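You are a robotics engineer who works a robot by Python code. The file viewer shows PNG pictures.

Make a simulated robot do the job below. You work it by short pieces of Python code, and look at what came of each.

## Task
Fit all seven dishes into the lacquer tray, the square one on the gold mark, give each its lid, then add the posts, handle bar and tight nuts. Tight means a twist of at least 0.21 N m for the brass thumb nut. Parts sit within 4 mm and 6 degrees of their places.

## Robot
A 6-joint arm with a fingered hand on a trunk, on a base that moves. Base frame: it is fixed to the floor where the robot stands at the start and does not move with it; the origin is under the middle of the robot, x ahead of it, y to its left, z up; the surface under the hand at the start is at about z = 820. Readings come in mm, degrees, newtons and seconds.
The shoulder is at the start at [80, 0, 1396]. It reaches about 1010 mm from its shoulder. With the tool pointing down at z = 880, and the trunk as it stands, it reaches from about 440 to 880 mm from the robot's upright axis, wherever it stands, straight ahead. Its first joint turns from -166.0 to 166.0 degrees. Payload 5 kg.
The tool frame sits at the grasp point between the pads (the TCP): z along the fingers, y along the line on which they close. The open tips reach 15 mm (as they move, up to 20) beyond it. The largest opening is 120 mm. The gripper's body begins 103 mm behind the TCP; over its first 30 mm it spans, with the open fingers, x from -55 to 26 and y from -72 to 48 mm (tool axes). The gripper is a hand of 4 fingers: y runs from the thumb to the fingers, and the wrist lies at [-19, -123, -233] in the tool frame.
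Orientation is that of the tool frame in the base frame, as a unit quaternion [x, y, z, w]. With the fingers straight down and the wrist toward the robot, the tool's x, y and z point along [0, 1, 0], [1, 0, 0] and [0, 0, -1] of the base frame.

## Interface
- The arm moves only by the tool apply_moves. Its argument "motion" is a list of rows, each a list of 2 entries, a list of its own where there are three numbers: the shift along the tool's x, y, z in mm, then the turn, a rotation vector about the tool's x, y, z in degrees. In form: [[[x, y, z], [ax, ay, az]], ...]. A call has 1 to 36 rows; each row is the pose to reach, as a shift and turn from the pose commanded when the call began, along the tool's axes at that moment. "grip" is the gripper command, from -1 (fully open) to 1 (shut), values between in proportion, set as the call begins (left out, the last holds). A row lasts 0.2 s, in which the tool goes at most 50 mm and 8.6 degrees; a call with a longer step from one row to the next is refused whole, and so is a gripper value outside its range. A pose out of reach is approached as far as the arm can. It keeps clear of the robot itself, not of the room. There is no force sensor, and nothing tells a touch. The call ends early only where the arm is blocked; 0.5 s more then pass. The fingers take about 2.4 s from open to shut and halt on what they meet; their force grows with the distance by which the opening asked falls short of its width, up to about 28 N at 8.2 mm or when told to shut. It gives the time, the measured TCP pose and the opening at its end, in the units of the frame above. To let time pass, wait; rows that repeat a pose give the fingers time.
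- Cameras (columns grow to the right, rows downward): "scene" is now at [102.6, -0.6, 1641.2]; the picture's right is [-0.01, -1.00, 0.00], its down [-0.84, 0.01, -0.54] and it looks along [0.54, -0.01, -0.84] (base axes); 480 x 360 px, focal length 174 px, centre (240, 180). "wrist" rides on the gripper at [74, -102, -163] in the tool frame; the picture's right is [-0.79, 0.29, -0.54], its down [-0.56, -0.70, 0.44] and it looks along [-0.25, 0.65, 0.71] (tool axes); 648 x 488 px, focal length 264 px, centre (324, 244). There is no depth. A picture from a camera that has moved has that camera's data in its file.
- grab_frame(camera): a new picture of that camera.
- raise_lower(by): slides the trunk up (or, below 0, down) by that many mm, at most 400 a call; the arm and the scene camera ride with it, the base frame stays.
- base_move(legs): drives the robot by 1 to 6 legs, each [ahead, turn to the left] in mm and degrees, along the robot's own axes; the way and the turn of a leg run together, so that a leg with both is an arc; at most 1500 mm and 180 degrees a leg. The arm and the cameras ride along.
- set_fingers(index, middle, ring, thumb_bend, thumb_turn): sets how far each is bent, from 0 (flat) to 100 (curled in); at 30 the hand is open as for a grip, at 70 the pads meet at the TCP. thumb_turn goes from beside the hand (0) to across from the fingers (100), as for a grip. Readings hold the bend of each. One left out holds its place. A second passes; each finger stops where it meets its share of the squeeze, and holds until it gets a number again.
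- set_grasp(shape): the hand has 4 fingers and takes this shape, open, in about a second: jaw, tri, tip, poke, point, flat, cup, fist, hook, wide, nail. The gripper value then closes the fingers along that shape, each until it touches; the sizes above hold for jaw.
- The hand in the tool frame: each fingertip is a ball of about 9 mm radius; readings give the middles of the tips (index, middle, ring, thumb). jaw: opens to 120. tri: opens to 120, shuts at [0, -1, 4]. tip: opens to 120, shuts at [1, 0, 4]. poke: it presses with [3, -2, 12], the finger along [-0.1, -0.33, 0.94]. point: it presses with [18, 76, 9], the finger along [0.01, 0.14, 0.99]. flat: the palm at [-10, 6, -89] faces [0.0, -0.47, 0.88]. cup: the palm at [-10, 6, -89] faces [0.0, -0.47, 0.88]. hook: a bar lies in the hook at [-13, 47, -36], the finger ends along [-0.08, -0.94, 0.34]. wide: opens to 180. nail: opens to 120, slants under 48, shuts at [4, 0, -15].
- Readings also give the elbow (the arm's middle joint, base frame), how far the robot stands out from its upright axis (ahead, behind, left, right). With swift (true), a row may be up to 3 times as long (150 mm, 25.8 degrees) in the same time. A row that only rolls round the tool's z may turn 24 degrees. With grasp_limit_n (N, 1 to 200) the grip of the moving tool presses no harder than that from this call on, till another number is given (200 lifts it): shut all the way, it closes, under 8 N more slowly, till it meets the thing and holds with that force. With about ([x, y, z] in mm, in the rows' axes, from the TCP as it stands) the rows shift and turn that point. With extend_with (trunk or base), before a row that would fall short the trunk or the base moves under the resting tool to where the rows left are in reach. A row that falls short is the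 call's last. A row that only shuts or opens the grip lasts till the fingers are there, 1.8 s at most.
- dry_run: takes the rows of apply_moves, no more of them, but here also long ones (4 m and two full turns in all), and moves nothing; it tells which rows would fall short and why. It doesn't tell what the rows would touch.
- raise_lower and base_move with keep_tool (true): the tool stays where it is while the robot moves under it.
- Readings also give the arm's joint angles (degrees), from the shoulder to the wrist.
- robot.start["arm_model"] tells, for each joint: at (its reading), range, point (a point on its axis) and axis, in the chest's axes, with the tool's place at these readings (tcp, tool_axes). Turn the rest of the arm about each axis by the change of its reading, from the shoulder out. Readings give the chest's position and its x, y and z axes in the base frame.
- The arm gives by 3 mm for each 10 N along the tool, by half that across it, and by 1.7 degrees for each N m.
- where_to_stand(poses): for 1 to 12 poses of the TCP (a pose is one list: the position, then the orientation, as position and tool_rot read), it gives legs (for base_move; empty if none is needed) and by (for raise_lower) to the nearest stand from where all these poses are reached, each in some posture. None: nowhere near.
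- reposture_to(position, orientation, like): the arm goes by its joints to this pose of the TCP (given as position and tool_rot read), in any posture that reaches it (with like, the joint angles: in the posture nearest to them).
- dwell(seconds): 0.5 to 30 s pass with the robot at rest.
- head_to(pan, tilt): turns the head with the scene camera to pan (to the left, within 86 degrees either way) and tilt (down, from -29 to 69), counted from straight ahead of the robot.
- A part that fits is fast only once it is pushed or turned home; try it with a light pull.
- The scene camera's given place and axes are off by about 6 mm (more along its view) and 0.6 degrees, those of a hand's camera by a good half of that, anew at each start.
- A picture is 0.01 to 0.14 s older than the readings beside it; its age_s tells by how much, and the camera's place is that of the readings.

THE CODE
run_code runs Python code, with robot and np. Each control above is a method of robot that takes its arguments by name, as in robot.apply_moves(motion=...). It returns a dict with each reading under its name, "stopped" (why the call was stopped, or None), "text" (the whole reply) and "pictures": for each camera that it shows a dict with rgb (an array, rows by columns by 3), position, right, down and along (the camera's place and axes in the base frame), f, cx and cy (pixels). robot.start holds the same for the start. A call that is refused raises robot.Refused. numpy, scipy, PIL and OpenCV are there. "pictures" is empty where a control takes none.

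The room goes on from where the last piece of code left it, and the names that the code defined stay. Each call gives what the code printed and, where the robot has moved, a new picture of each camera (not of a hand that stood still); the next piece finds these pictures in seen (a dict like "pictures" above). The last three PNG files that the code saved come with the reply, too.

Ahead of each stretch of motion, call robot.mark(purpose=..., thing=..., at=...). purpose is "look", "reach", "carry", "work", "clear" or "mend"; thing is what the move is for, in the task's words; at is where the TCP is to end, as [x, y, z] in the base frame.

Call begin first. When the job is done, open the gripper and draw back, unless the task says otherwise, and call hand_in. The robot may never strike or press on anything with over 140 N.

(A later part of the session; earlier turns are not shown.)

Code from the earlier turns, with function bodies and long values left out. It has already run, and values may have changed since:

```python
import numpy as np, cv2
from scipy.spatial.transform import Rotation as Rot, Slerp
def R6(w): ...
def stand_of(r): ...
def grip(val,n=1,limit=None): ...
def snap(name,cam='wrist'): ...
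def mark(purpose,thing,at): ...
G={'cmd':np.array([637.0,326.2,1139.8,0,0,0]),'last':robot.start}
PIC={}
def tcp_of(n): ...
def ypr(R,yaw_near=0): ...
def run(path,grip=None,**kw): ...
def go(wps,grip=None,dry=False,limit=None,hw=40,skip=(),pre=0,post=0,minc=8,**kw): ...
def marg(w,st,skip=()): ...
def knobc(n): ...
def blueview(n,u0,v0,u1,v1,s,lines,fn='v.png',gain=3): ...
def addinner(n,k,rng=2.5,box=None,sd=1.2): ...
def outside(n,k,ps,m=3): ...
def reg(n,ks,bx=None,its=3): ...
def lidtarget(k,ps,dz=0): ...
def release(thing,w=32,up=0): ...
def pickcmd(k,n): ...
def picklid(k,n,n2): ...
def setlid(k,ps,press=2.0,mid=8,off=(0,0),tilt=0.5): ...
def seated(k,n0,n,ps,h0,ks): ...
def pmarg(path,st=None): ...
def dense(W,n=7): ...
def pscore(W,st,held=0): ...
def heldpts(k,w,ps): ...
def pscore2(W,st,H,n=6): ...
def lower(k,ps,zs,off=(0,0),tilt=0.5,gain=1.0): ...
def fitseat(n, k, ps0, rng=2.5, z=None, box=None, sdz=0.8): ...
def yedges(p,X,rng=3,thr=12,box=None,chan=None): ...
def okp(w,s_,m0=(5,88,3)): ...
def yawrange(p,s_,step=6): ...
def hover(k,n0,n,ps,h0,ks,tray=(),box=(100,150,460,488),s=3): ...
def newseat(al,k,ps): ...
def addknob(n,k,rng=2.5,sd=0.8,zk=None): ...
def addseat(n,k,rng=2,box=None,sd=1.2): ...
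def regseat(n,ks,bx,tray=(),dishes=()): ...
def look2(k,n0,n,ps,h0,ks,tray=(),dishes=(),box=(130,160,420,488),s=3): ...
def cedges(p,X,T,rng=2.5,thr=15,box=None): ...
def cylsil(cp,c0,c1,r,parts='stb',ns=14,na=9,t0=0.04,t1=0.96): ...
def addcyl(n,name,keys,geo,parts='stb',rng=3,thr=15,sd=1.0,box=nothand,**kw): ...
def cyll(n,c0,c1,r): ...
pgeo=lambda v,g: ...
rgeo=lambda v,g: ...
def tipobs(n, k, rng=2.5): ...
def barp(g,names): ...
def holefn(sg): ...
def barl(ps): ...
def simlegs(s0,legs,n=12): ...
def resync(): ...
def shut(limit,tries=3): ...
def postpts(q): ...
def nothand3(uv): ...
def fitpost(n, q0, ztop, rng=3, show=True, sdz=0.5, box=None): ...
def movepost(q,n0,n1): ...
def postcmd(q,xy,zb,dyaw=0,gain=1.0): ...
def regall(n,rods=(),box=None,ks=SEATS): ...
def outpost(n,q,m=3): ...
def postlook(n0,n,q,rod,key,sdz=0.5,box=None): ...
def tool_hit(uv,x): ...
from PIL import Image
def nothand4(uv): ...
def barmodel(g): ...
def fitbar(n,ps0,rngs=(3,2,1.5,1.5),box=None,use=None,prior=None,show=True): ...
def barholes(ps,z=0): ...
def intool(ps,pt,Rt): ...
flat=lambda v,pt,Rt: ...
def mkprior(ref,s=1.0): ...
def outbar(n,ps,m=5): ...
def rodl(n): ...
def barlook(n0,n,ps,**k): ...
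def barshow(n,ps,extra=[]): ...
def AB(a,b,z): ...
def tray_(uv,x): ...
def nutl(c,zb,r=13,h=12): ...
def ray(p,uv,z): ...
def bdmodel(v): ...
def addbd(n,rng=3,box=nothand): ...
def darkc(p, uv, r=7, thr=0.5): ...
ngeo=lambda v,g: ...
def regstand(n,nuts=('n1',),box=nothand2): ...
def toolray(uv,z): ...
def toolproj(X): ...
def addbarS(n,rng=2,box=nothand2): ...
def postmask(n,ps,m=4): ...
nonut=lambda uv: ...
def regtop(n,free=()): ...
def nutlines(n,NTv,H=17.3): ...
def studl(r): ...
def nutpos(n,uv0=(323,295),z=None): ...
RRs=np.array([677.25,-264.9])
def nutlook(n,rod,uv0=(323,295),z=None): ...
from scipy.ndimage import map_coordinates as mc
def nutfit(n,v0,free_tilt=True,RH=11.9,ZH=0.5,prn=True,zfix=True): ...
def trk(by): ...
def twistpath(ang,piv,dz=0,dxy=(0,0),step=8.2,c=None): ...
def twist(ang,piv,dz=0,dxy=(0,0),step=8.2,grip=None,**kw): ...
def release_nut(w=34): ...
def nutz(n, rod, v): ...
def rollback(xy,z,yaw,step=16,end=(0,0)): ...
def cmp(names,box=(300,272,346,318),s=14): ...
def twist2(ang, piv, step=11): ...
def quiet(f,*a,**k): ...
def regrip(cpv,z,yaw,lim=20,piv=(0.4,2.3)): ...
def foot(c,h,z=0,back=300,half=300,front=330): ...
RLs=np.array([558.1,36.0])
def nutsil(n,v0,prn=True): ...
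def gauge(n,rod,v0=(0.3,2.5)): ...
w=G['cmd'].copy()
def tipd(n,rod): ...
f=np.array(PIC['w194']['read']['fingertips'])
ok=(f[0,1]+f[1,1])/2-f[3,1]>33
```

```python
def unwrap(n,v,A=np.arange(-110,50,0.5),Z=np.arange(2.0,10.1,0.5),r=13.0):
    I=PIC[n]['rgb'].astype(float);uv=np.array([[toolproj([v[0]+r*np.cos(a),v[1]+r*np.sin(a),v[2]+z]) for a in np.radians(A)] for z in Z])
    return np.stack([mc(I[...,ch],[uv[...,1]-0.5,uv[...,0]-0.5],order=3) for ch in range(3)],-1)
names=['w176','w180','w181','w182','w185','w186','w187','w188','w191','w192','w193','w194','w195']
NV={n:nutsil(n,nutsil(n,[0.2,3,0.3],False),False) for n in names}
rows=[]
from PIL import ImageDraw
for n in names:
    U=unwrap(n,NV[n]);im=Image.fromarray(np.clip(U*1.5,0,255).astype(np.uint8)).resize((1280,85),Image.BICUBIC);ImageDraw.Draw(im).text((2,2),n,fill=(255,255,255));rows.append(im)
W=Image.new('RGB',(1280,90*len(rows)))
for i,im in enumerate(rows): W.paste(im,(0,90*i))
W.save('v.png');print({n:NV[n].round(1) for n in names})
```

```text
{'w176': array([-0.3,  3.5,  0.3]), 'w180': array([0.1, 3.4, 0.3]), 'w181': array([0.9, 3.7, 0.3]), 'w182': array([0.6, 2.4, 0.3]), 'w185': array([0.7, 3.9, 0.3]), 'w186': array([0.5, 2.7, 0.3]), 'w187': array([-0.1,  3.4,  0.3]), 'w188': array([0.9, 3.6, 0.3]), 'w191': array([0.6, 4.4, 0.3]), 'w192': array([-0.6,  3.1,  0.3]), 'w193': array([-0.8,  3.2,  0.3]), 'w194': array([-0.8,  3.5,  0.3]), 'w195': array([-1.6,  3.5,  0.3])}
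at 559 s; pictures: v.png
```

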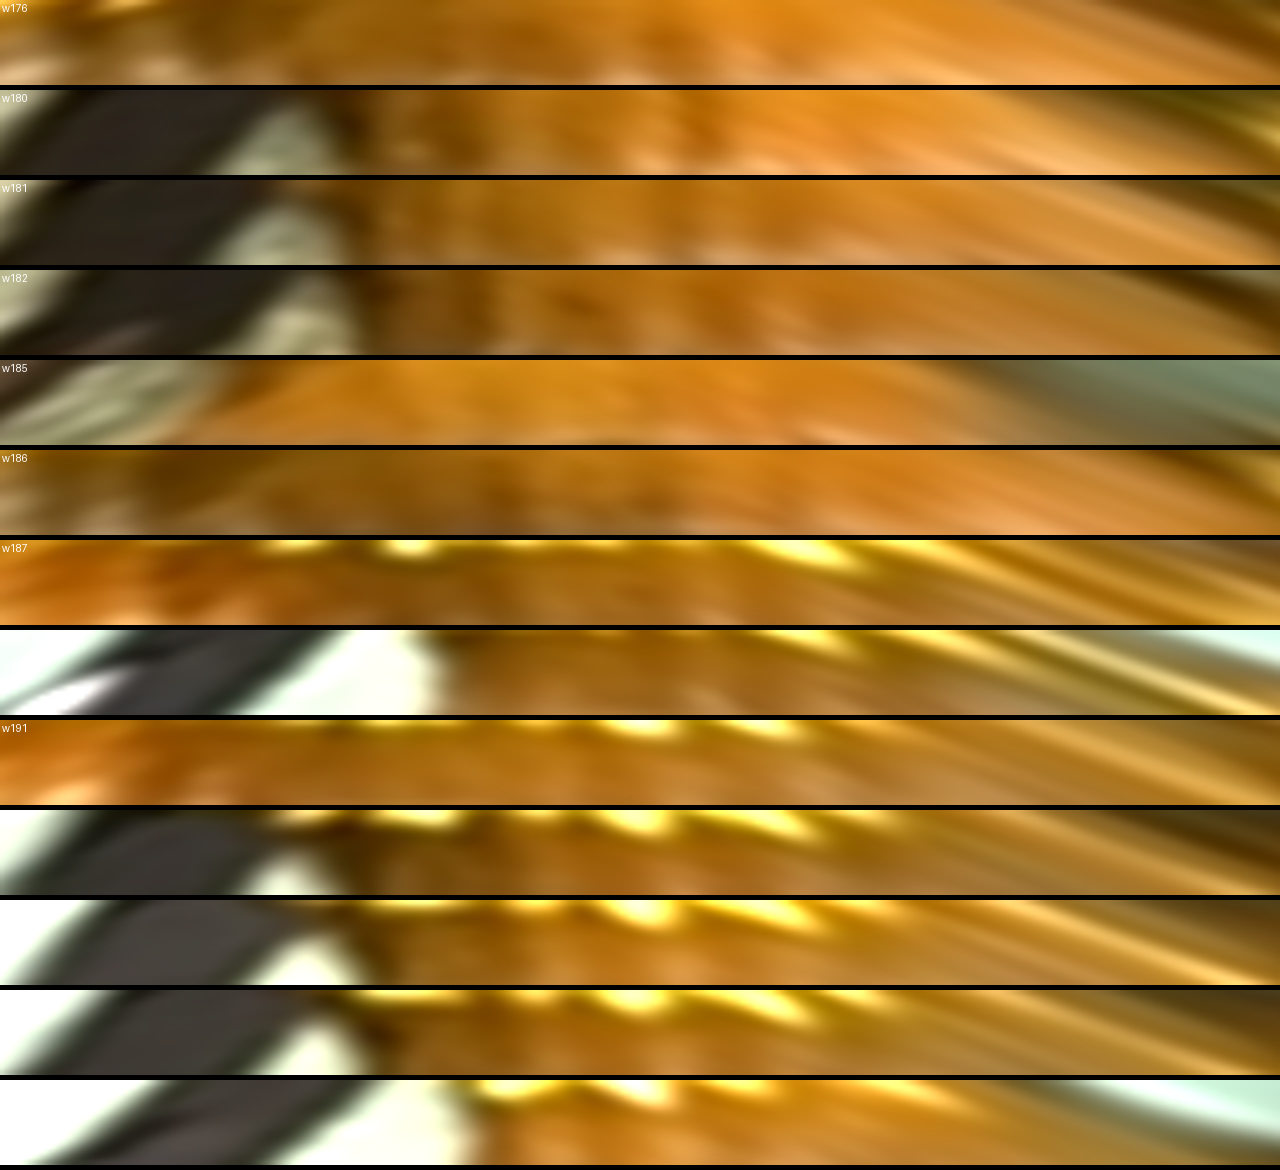

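```python
twist2(-7.5,(-0.3,2.2),5);X=gauge('w196',RLs,(-1,3));tipd('w196',RLs);cmp(['w195','w196'],(295,270,350,325),12)
def ringc(n,uv0):
    # centre of the dark ring round the rod tip
    I=PIC[n]['rgb'].astype(float)[...,:2].sum(2);c=toolray(uv0,0.3)[:2];best=None
    for dx in np.arange(-2.5,2.51,0.1):
        for dy in np.arange(-2.5,2.51,0.1):
            uv=toolproj(np.r_[c+[dx,dy],0.3])+RING;s=mc(I,[uv[:,1]-0.5,uv[:,0]-0.5],order=1).mean()
            if best is None or s<best[0]: best=(s,c+[dx,dy])
    return np.r_[best[1],0.3]
RING=np.array([toolproj([4.0*np.cos(a),2.5+4.0*np.sin(a),0.3])-toolproj([0,2.5,0.3]) for a in np.radians(np.arange(0,360,15))])
def teeth(names,uv0=(326,295)):
    rows=[]
    for n in names:
        v=ringc(n,np.array(uv0));U=unwrap(n,v-[0,0,0.7],Z=np.arange(0.5,10.1,0.5));im=Image.fromarray(np.clip(U*1.5,0,255).astype(np.uint8)).resize((1280,110),Image.BICUBIC);d=ImageDraw.Draw(im);d.text((2,2),n+' yaw %.1f'%ypr(tcp_of(n)[1],0)[0],fill=(0,255,0))
        for x in range(0,1280,120): d.line([(x,100),(x,110)],fill=(0,255,0))
        rows.append(im);A=np.arange(-110,50,0.5);m=(A>-48)&(A<-3);s=U[5:17,:,0].mean(0)[m];s=s-np.polyval(np.polyfit(A[m],s,1),A[m]);z=(s*np.exp(2j*np.pi*A[m]/15)).mean()
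        ph=np.angle(z)/2/np.pi*15;yw=ypr(tcp_of(n)[1],0)[0];print(n,v.round(1),'amp %.1f phase in tool %.1f  in world %.1f'%(abs(z),ph%15,(yw-ph)%15))
    W=Image.new('RGB',(1280,114*len(rows)))
    for i,im in enumerate(rows): W.paste(im,(0,114*i))
    W.save('v.png')
teeth(['w183','w186','w187','w188','w191','w192','w193','w194','w195','w196'])
```

```text
rows 3 ik err 0.0 qmin [ 31.  11.   0.  98.  -5. -73.   1.] qmax [ 32.  11.   0.  99.  -1. -73.   8.] maxstep 4.7
t 560.2 pos [555.8  39.  994.2] err [-0.4  2.5  0.6] roterr [ 0.08 -0.08  0.44] w 16.0 q [30.9, 11.0, 0.0, 98.7, -4.7, -72.9, 7.6] chest [-61.3, -144.4, 1541.1] stopped None
[[11.7, 12.8, 3.0], [-11.2, 16.3, 3.7], [-33.0, -6.0, -77.4], [-2.7, -14.4, 1.8]]
w196 tcp [555.7  37.2 993.8] err [-0.5  0.7  0.2] ypr-cmd [ 0.5   0.12 -0.04] app [-2.4  4.2] nut top z 996.1  side miss 0.3 in tool [-1.2  2.4 -2.3]
w196 rod in tool [-1.4  2.3 -1.8] tips [[11.7, 12.8, 3.0], [-11.2, 16.3, 3.7], [-2.7, -14.4, 1.8]] dist [16.9 17.1 16.7] width 16.0
w183 [1.4 1.6 0.3] amp 3.1 phase in tool 6.9  in world 13.3
w186 [0.7 2.4 0.3] amp 1.7 phase in tool 8.6  in world 12.5
w187 [1.3 1.8 0.3] amp 2.8 phase in tool 6.2  in world 13.9
w188 [1.6 2.2 0.3] amp 2.4 phase in tool 8.1  in world 12.0
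w191 [1.3 3.3 0.3] amp 2.4 phase in tool 3.8  in world 7.5
w192 [0.4 1.6 0.3] amp 3.2 phase in tool 4.2  in world 7.2
w193 [0.3 1.5 0.3] amp 3.8 phase in tool 4.6  in world 6.8
w194 [0.2 1.7 0.3] amp 3.8 phase in tool 4.7  in world 6.7
w195 [-0.5  2.1  0.3] amp 3.6 phase in tool 3.4  in world 8.7
w196 [-1.3  2.4  0.3] amp 1.7 phase in tool 10.2  in world 9.8
at 560 s; pictures: scene, wrist, v2.png, v.png
```

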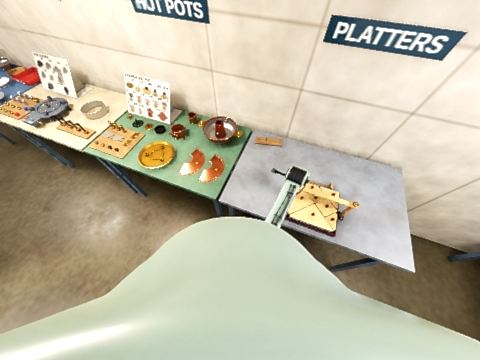

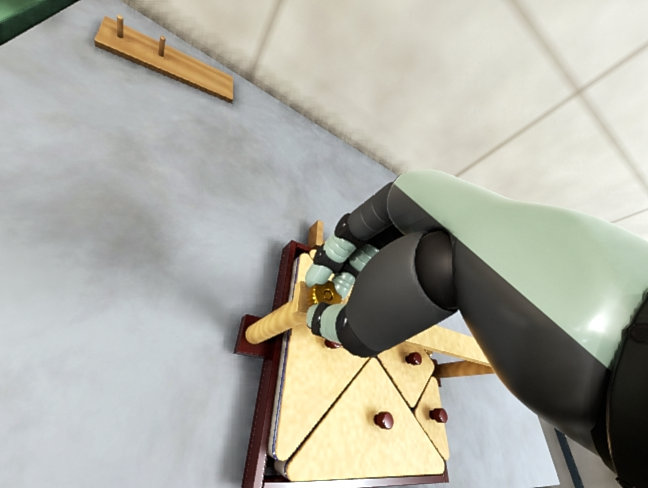

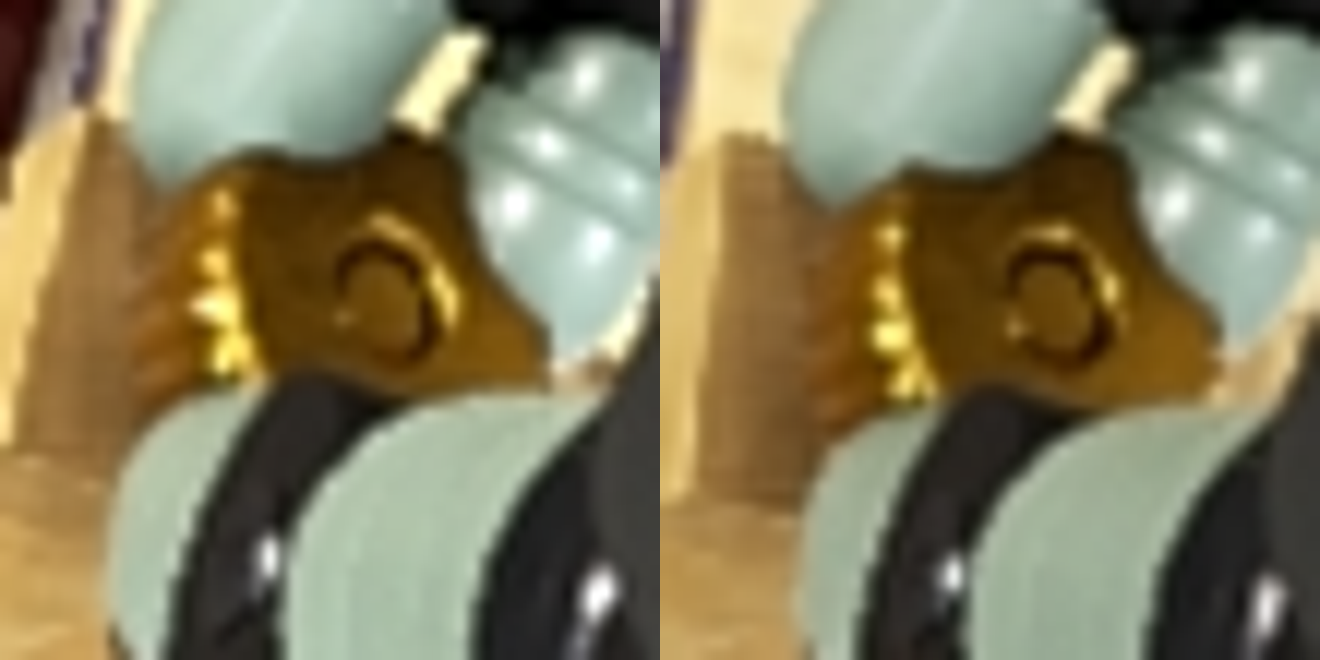

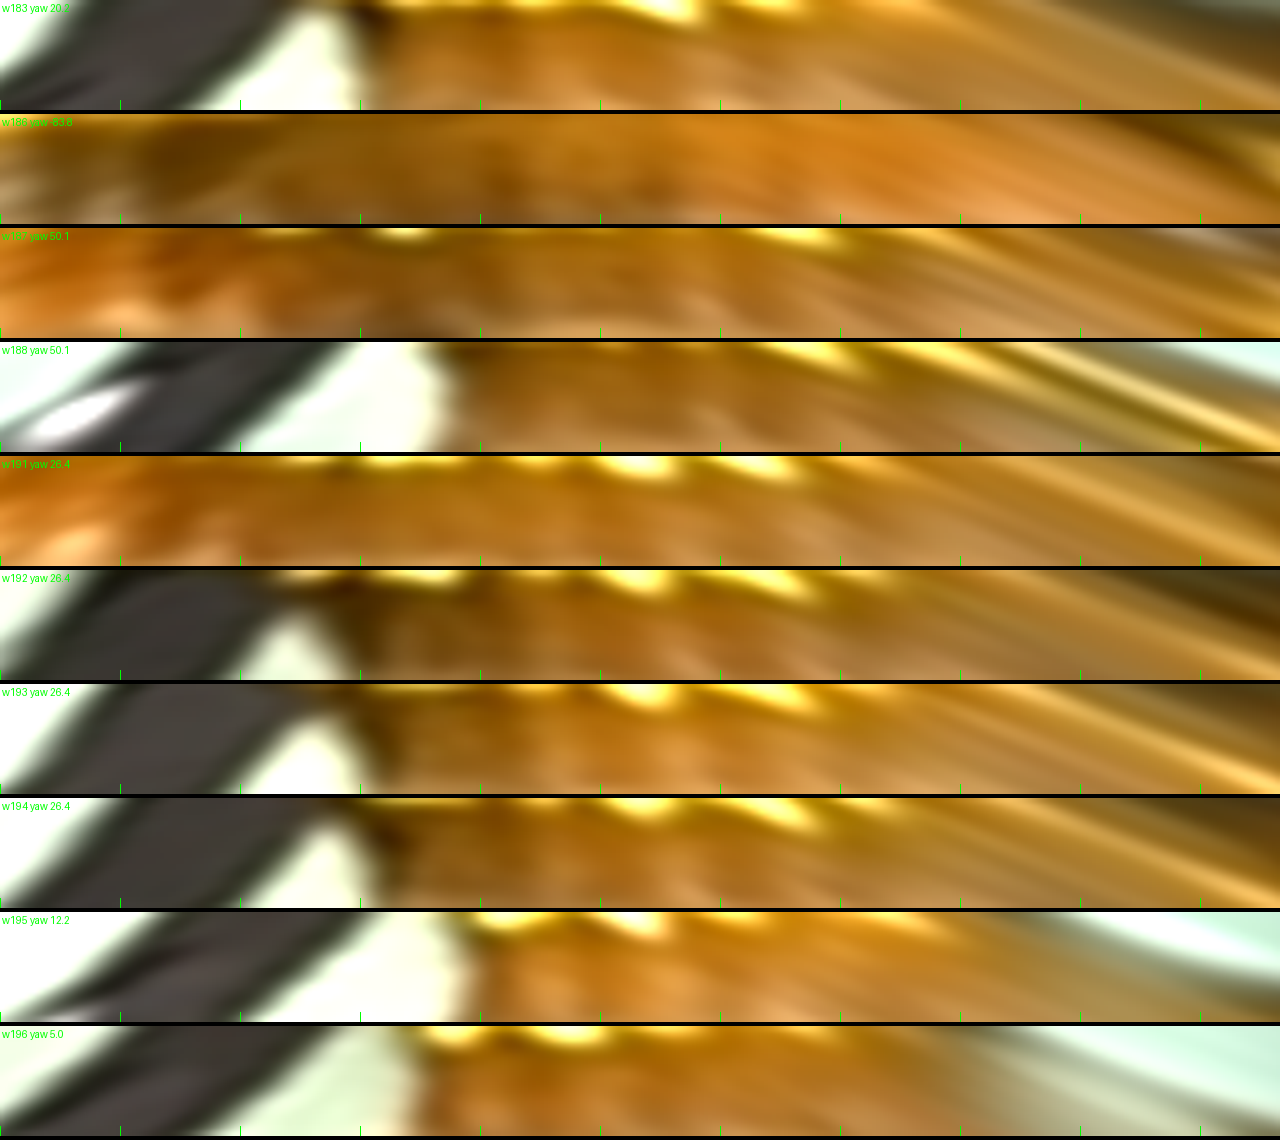

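```python
twist2(-11,(-0.6,2.3),5);X=gauge('w197',RLs,(-2,3));tipd('w197',RLs);cmp(['w196','w197'],(295,270,350,325),12)
teeth(['w194','w195','w196','w197'],(327,295))
```

```text
rows 4 ik err 0.0 qmin [ 28.  11.   0.  98. -14. -75.  10.] qmax [ 30.  11.   0.  99.  -6. -73.  21.] maxstep 4.6
t 561.5 pos [556.1  39.3 994.1] err [-0.3  2.3  0.5] roterr [-0.17 -0.15  0.34] w 15.2 q [27.7, 11.4, 0.0, 98.0, -13.6, -74.7, 21.3] chest [-61.8, -144.8, 1541.1] stopped None
[[11.6, 12.9, 2.5], [-11.2, 16.3, 3.7], [-33.0, -6.0, -77.4], [-4.7, -13.9, 1.7]]
w197 tcp [556.8  38.  994.4] err [0.4 1.1 0.8] ypr-cmd [ 0.52  0.17 -0.37] app [-2.5  3.9] nut top z 996.9  side miss 1.0 in tool [-1.1  2.1 -2.5]
w197 rod in tool [-1.9  1.5 -1.2] tips [[11.6, 12.9, 2.5], [-11.2, 16.3, 3.7], [-4.7, -13.9, 1.7]] dist [17.6 17.4 15.7] width 15.2
w194 [0.2 1.7 0.3] amp 3.8 phase in tool 4.7  in world 6.7
w195 [-0.5  2.1  0.3] amp 3.6 phase in tool 3.4  in world 8.7
w196 [-1.3  2.4  0.3] amp 1.7 phase in tool 10.2  in world 9.8
w197 [-1.2  2.6  0.3] amp 0.8 phase in tool 1.5  in world 7.6
at 561 s; pictures: scene, wrist, v2.png, v.png
```

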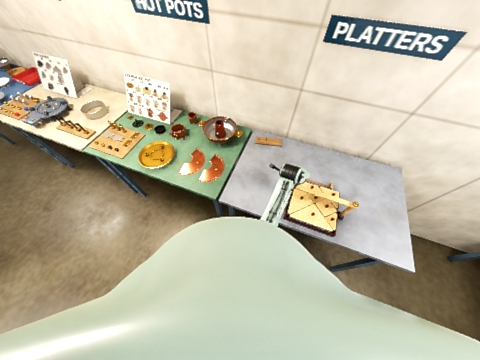

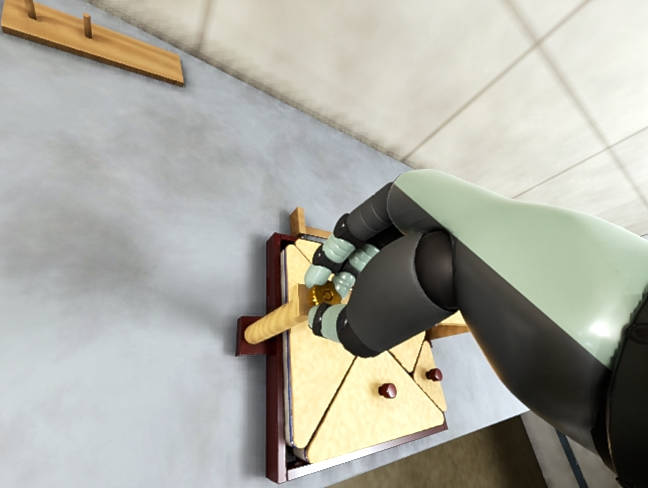

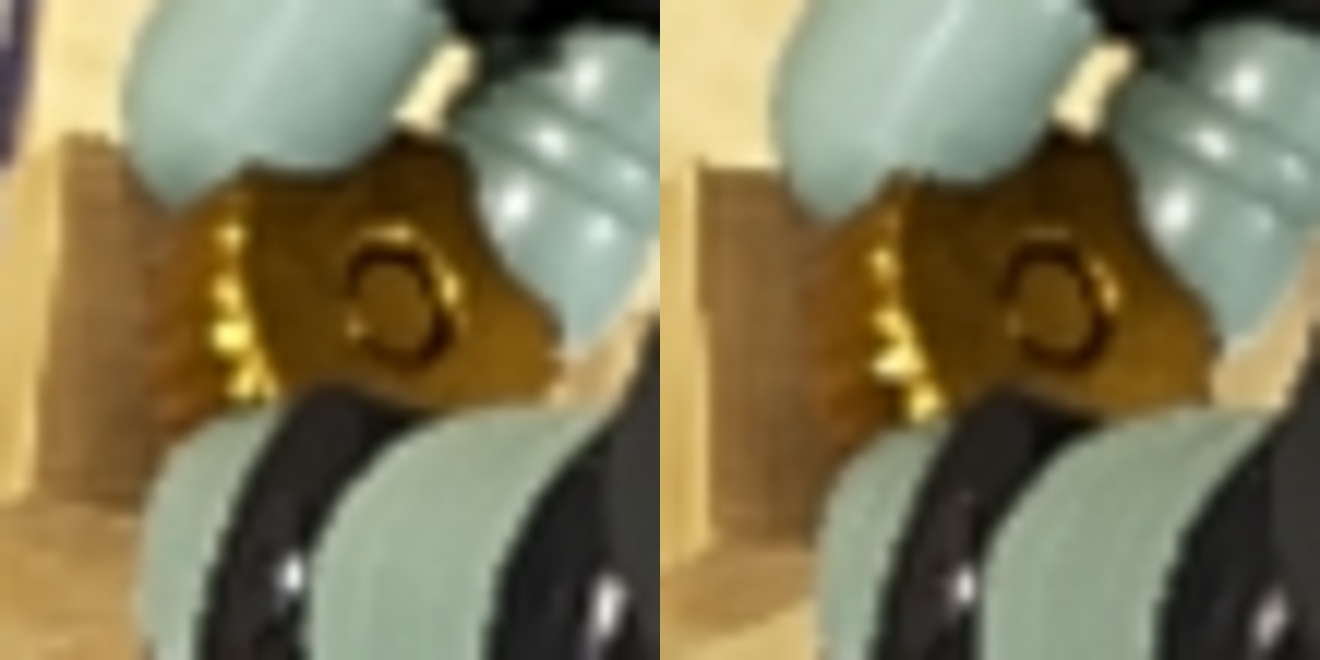

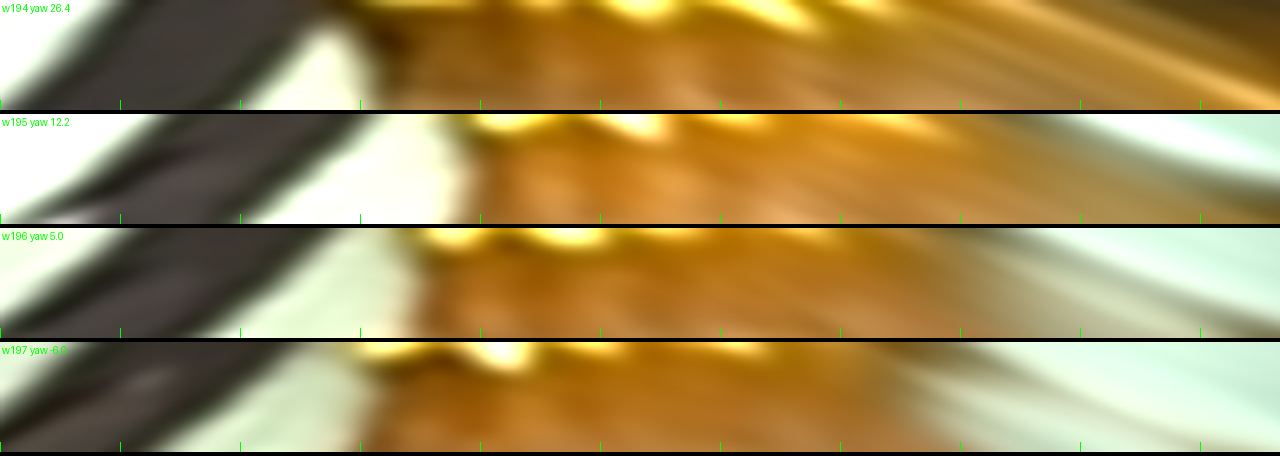

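```python
path=twistpath(-10,(-1.0,2.2),0,(0,0),4);path=np.r_[[G['cmd']],path]
r=run(path,1,grasp_limit_n=28);X=gauge('w198',RLs,(-2.5,3));tipd('w198',RLs);cmp(['w197','w198'],(295,270,350,325),12)
teeth(['w196','w197','w198'],(327,295))
```

```text
t 562.8 pos [555.8  39.2 993.9] err [-0.8  1.9  0.3] roterr [ 0.07 -0.09  0.56] w 13.9 q [25.2, 12.2, 0.0, 96.9, -20.2, -77.7, 32.9] chest [-61.5, -144.6, 1541.1] stopped None
w198 tcp [556.2  38.  994.5] err [-0.4  0.7  0.9] ypr-cmd [ 0.67  0.12 -0.02] app [-1.9  4.6] nut top z 996.7  side miss 0.8 in tool [-0.7  2.9 -2.2]
w198 rod in tool [-1.4  2.4 -1. ] tips [[11.6, 12.9, 2.5], [-12.7, 14.9, 2.9], [-2.4, -13.9, 2.1]] dist [16.7 16.8 16.3] width 13.9
w196 [-1.3  2.4  0.3] amp 1.7 phase in tool 10.2  in world 9.8
w197 [-1.2  2.6  0.3] amp 0.8 phase in tool 1.5  in world 7.6
w198 [-0.8  3.   0.3] amp 1.4 phase in tool 3.4  in world 10.7
at 563 s; pictures: scene, wrist, v2.png, v.png
```

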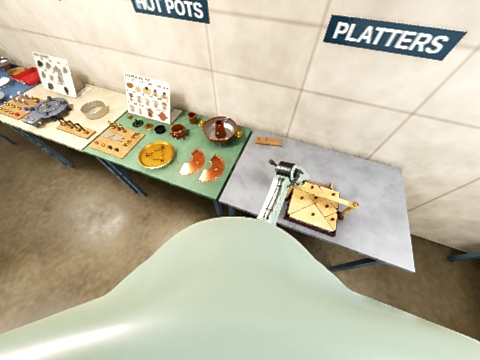

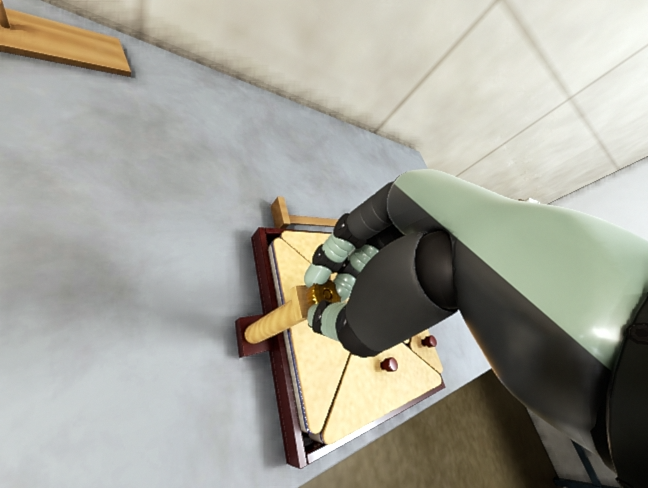

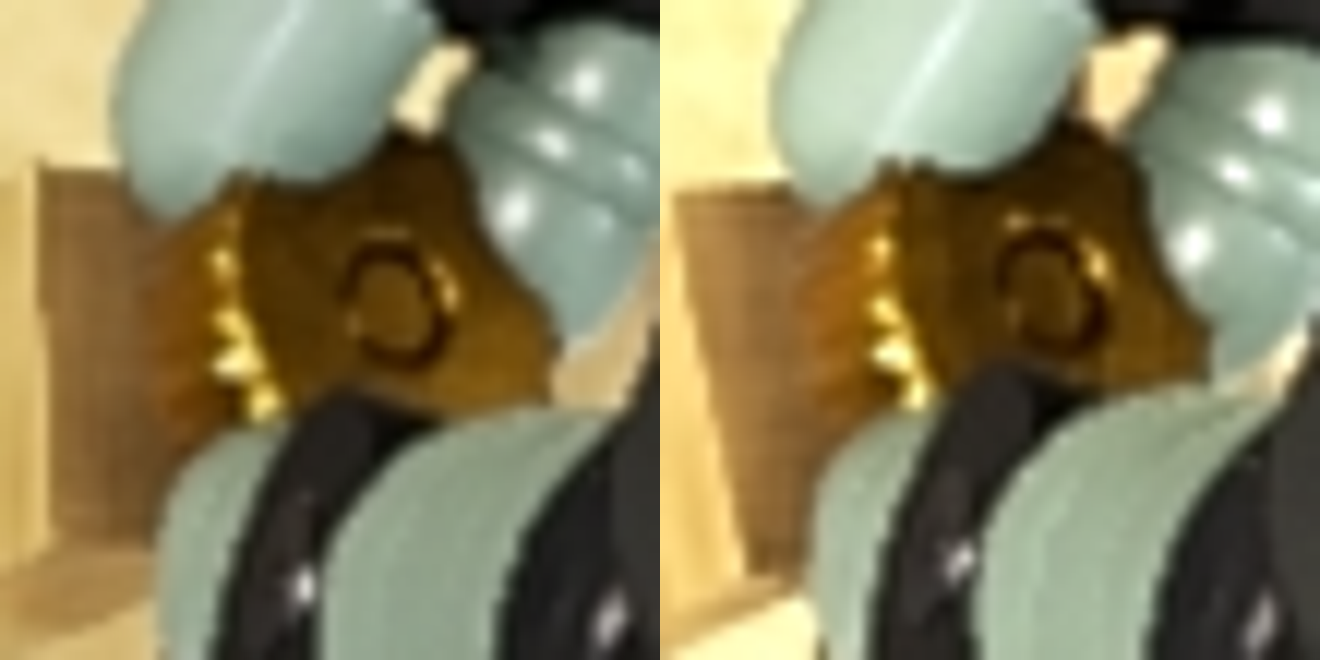

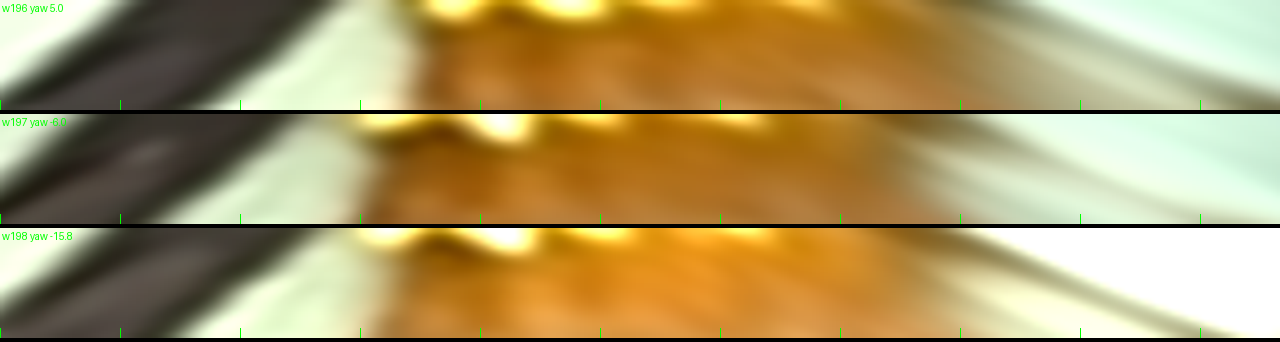

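```python
twist2(-12,(-1.0,2.2),5);X=gauge('w199',RLs,(-2.5,3));tipd('w199',RLs);cmp(['w198','w199'],(295,270,350,325),12)
teeth(['w197','w198','w199'],(327,295))
```

```text
rows 4 ik err 0.0 qmin [ 23.  13.   0.  94. -27. -83.  36.] qmax [ 25.  14.   0.  96. -22. -79.  47.] maxstep 4.5
t 564.1 pos [555.6  39.3 994.2] err [-1.4  1.7  0.6] roterr [0.   0.   0.66] w 11.8 q [22.6, 14.3, 0.0, 94.0, -27.1, -82.9, 46.0] chest [-62.0, -144.7, 1541.2] stopped None
[[12.4, 12.9, 4.4], [-13.0, 13.5, 2.5], [-33.0, -6.0, -77.4], [-3.2, -13.0, 2.1]]
w199 tcp [556.2  38.1 994.3] err [-0.7  0.4  0.7] ypr-cmd [ 0.65 -0.1  -0.24] app [-1.2  4.3] nut top z 995.8  side miss 0.8 in tool [-0.3  3.1 -1.5]
w199 rod in tool [-1.   2.6 -1.3] tips [[12.4, 12.9, 4.4], [-13.0, 13.5, 2.5], [-3.2, -13.0, 2.1]] dist [16.9 16.2 15.8] width 11.8
w197 [-1.2  2.6  0.3] amp 0.8 phase in tool 1.5  in world 7.6
w198 [-0.8  3.   0.3] amp 1.4 phase in tool 3.4  in world 10.7
w199 [-1.4  0.5  0.3] amp 1.7 phase in tool 7.1  in world 10.1
at 564 s; pictures: scene, wrist, v2.png, v.png
```

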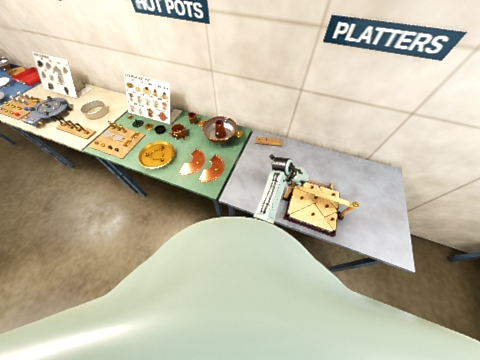

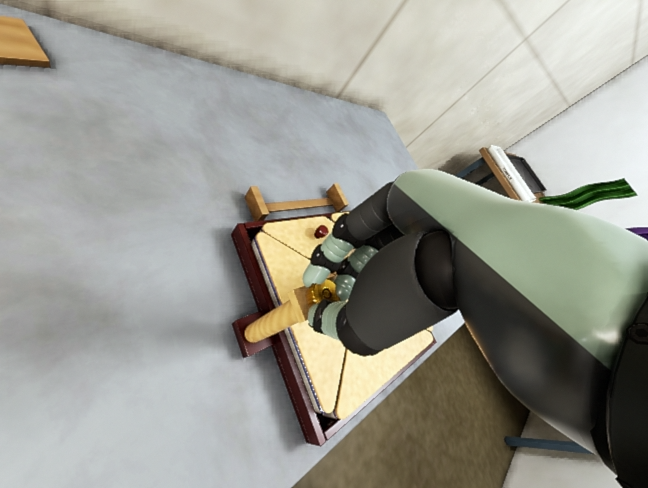

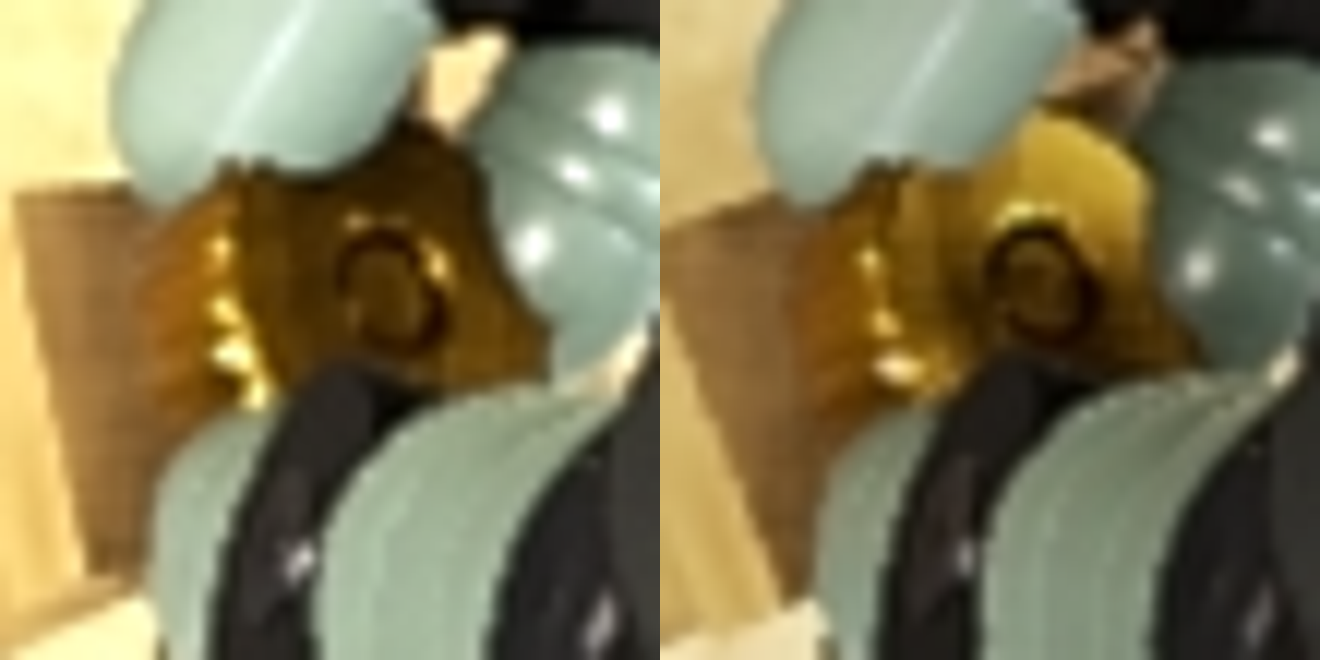

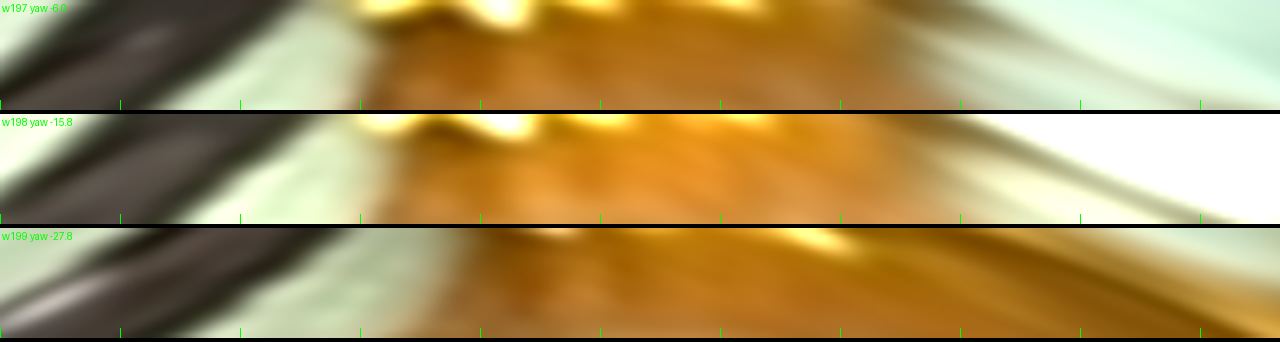

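```python
mark('clear','thumb nut',[*RLs,1060])
quiet(release_nut,38);print(G['last']['width'],G['last']['fingertips'],G['last']['joint angles']);X=gauge('w200',RLs,(-0.5,3));tipd('w200',RLs)
a_,b_='w199','w200';p0,R0=tcp_of(a_);p1,R1=tcp_of(b_)
print('shift',(R1.T@(p0-p1)).round(1),'turn',Rot.from_matrix(R1.T@R0).as_rotvec(degrees=True).round(2),'dq',(np.array(PIC[a_]['read']['joint angles'])-PIC[b_]['read']['joint angles']).round(1))
cmp(['w199','w200'],(295,270,350,325),12)
```

```text
38.1 [[12.2, 28.6, 5.0], [-11.2, 27.2, 4.8], [-32.6, -9.6, -65.7], [-0.2, -29.2, 4.8]] [22.6, 14.5, 0.0, 93.9, -27.3, -83.2, 46.3]
w200 tcp [557.4  36.8 995.3] err [ 0.4 -0.8  1.7] ypr-cmd [ 0.17 -0.12 -0.23] app [0.2 2.1] nut top z 995.6  side miss 1.1 in tool [ 0.5  1.7 -0.3]
w200 rod in tool [-0.4  1.  -0.3] tips [[12.2, 28.6, 5.0], [-11.2, 27.2, 4.8], [-0.2, -29.2, 4.8]] dist [30.3 28.3 30.2] width 38.1
shift [ 0.6 -1.6  1. ] turn [-0.02 -0.01 -0.49] dq [ 0.  -0.2  0.   0.1  0.2  0.3 -0.3]
at 566 s; pictures: scene, wrist, v2.png
```

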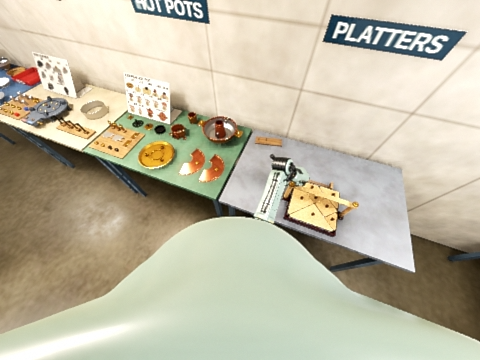

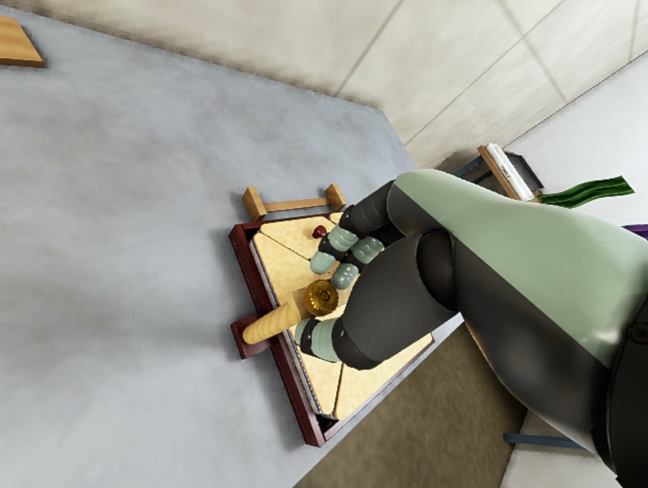

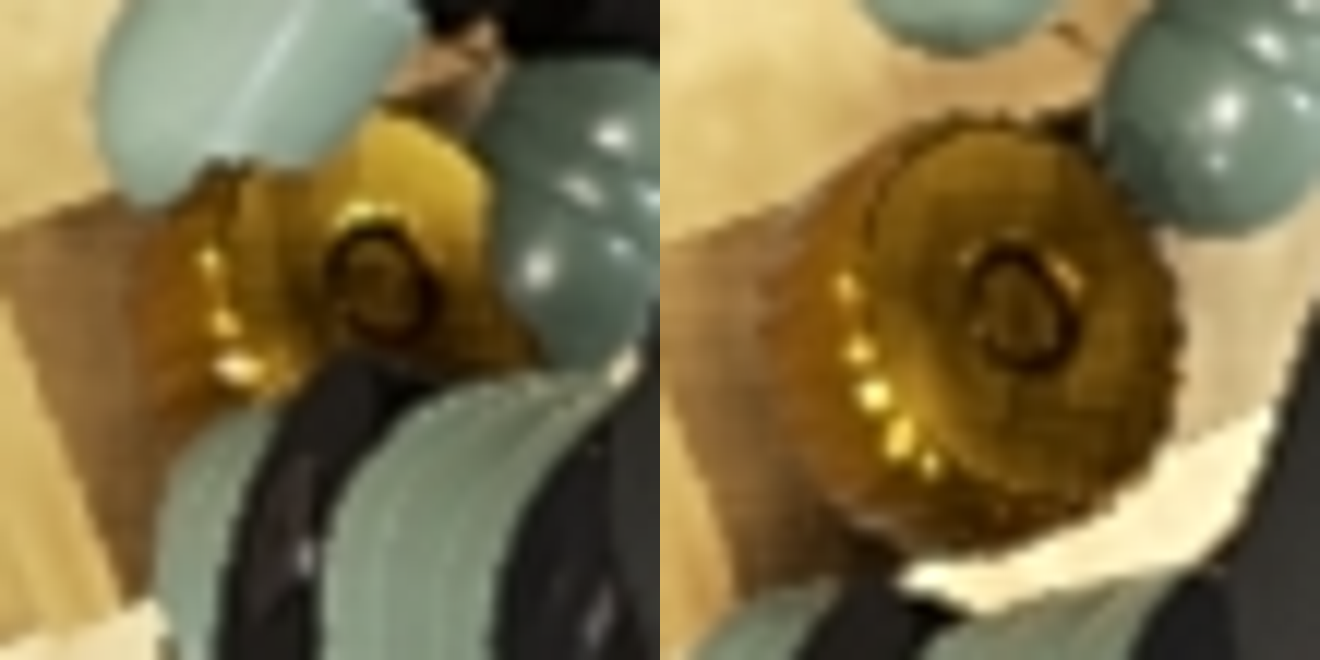

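```python
c=G['cmd'];w1=np.r_[c[:2],1050,c[3],0,0];w2=np.array([440,-10,1085,-28,0,0.])
st=stand_of(G['last']);print(marg(w2,st))
mark('clear','thumb nut',w2[:3])
go([w1,w2],grip=-1,blend=25,skip=('rodL','barL','postL'))
print(G['last']['width']);snap('w201');snap('s201','scene')
```

```text
{'over': np.float64(-339.67517388527625), 'el': np.float64(-15.591677885732567), 'jm': np.float64(14.292339096094793), 'arm': 99, 'ez': np.float64(1136.3122745606152), 'q': array([  22.98684108,    2.37327447,    0.        ,  126.19825494,  -27.27166214, -100.7076609 ,   36.52466747])}
rows 7 ik err 0.0 qmin [  22.    2.    0.   95.  -27. -101.   37.] qmax [ 23.  15.   0. 126. -27. -85.  46.] maxstep 8.4
clear {} every row is in reach
t 568.3 pos [ 439.8   -9.2 1085.6] err [-0.2  0.8  0.6] roterr [-0.04 -0.16  0.1 ] w 114.2 q [22.9, 2.4, 0.0, 126.0, -27.4, -100.4, 36.6] chest [-59.7, -144.4, 1541.4] stopped None
114.2
at 568 s; pictures: scene, wrist
```

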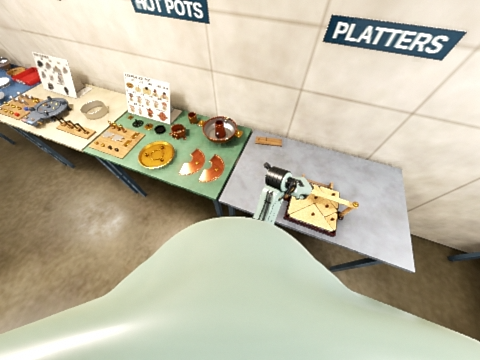

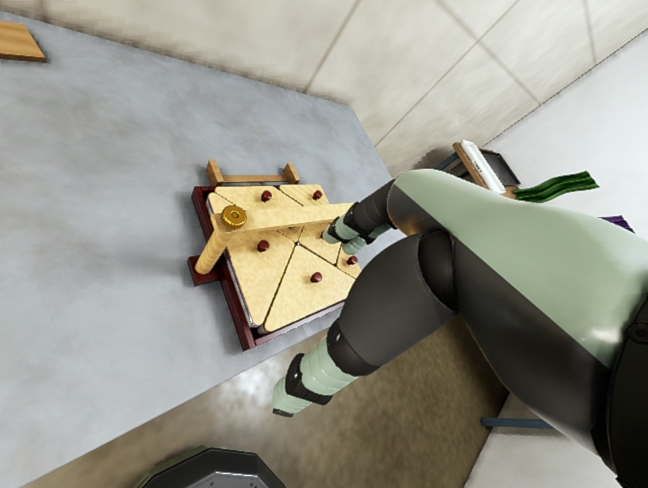

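```python
from PIL import Image
r1=robot.grab_frame(camera="scene")
r2=robot.grab_frame(camera="wrist")
a=r1["pictures"]["scene"]["rgb"]; b=r2["pictures"]["wrist"]["rgb"]
Image.fromarray(np.asarray(a).astype(np.uint8)).resize((1440,1080),Image.LANCZOS).save("final_scene.png")
Image.fromarray(np.asarray(b).astype(np.uint8)).resize((1296,976),Image.LANCZOS).save("final_wrist.png")
print(r2["text"][:900])
```

```text
taken
at 568 s; pictures: final_scene.png, final_wrist.png
```

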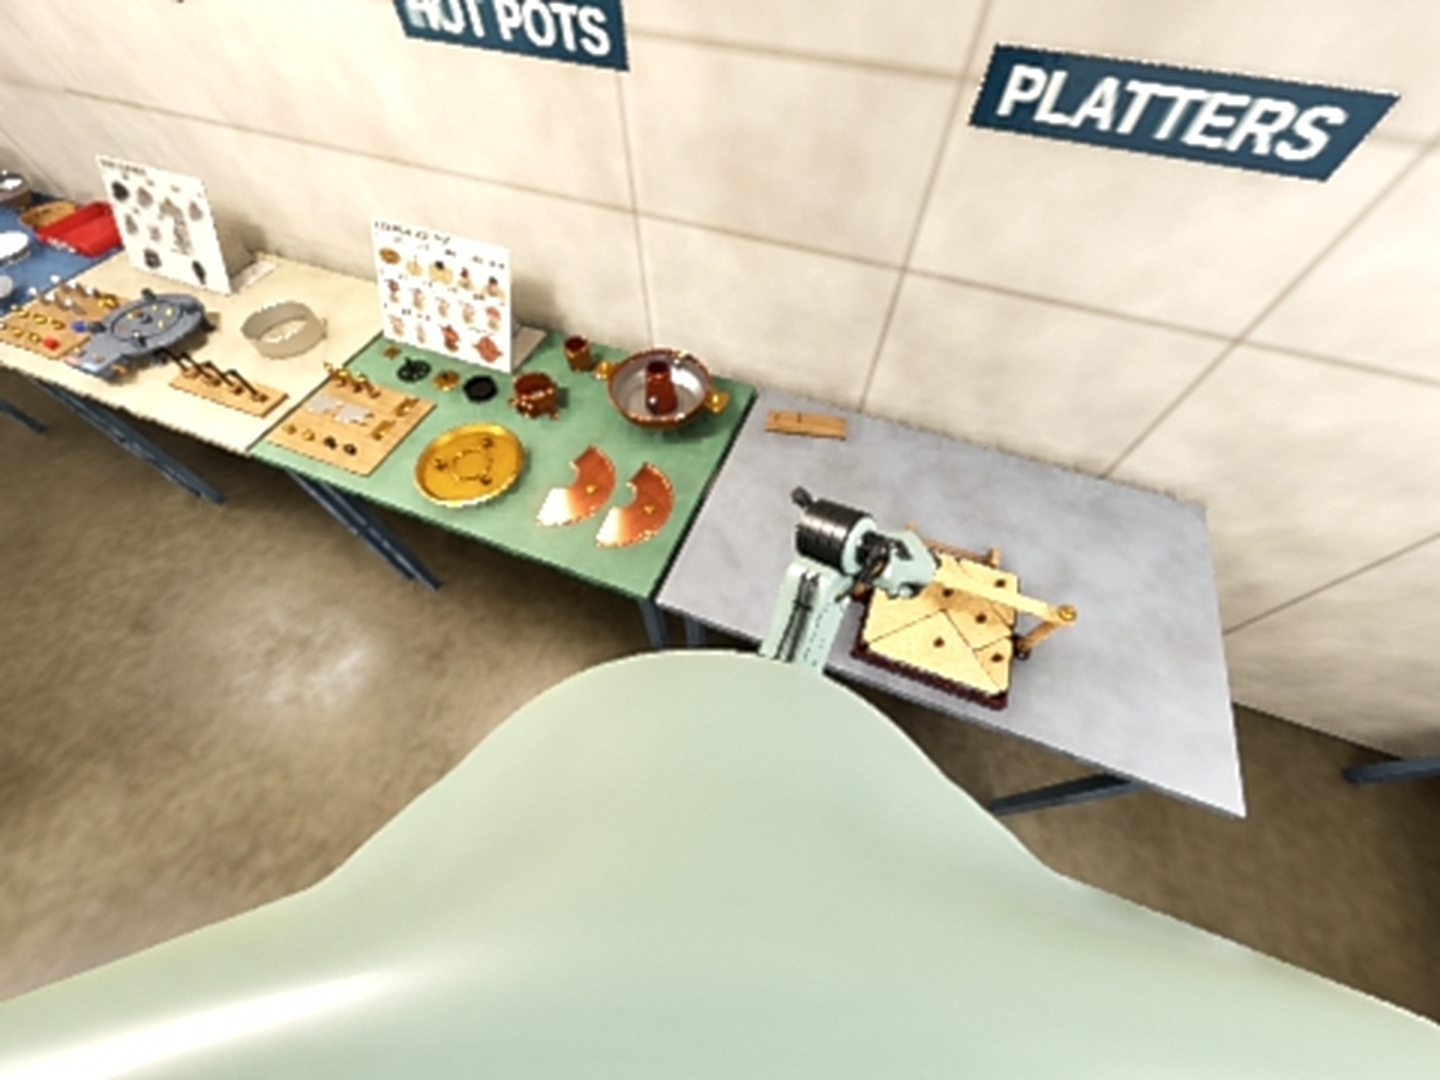

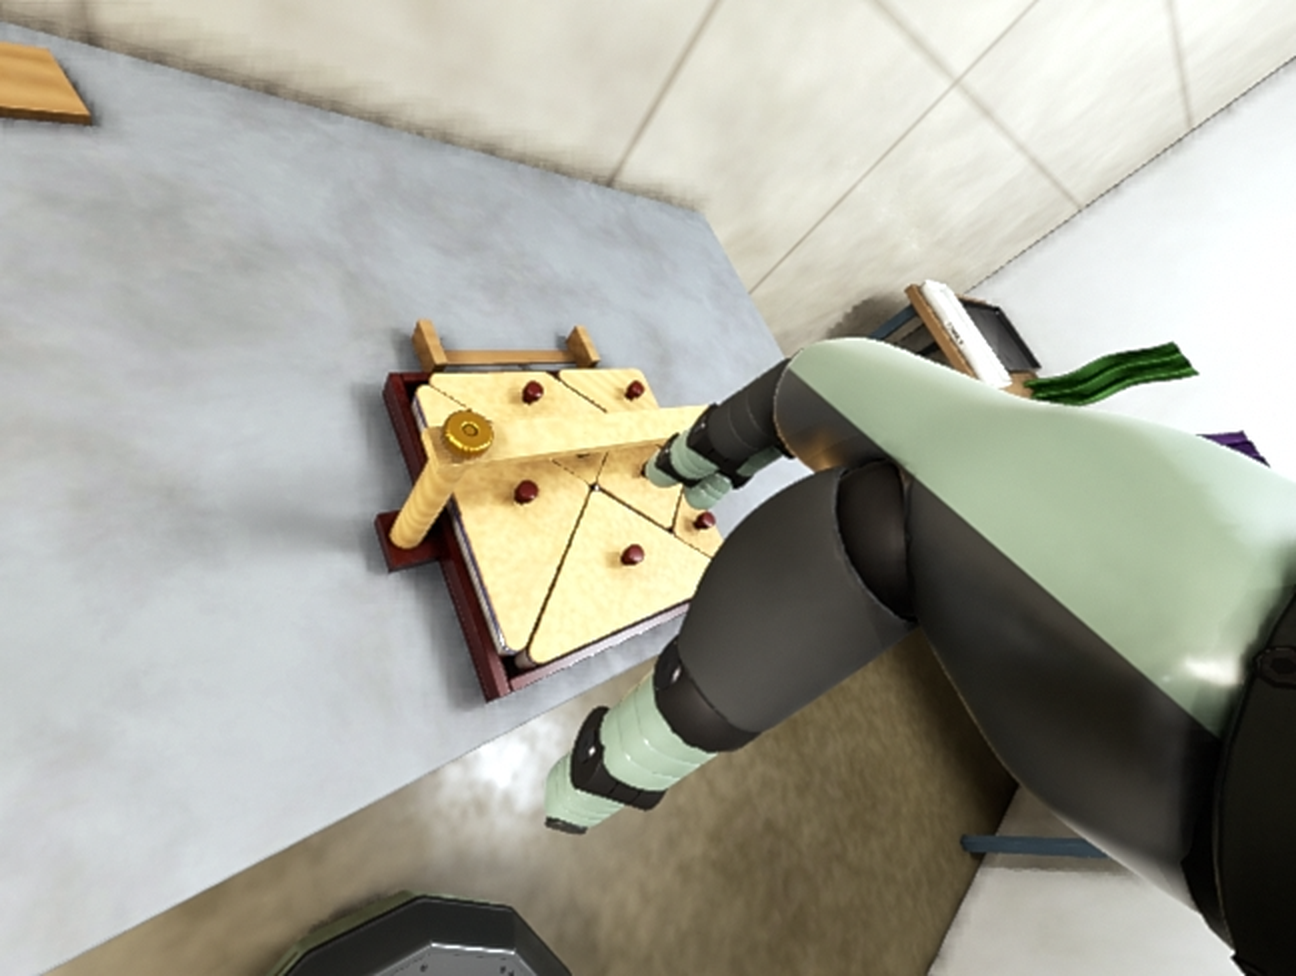

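Request:
hand_in()

```text
Handed in.
```

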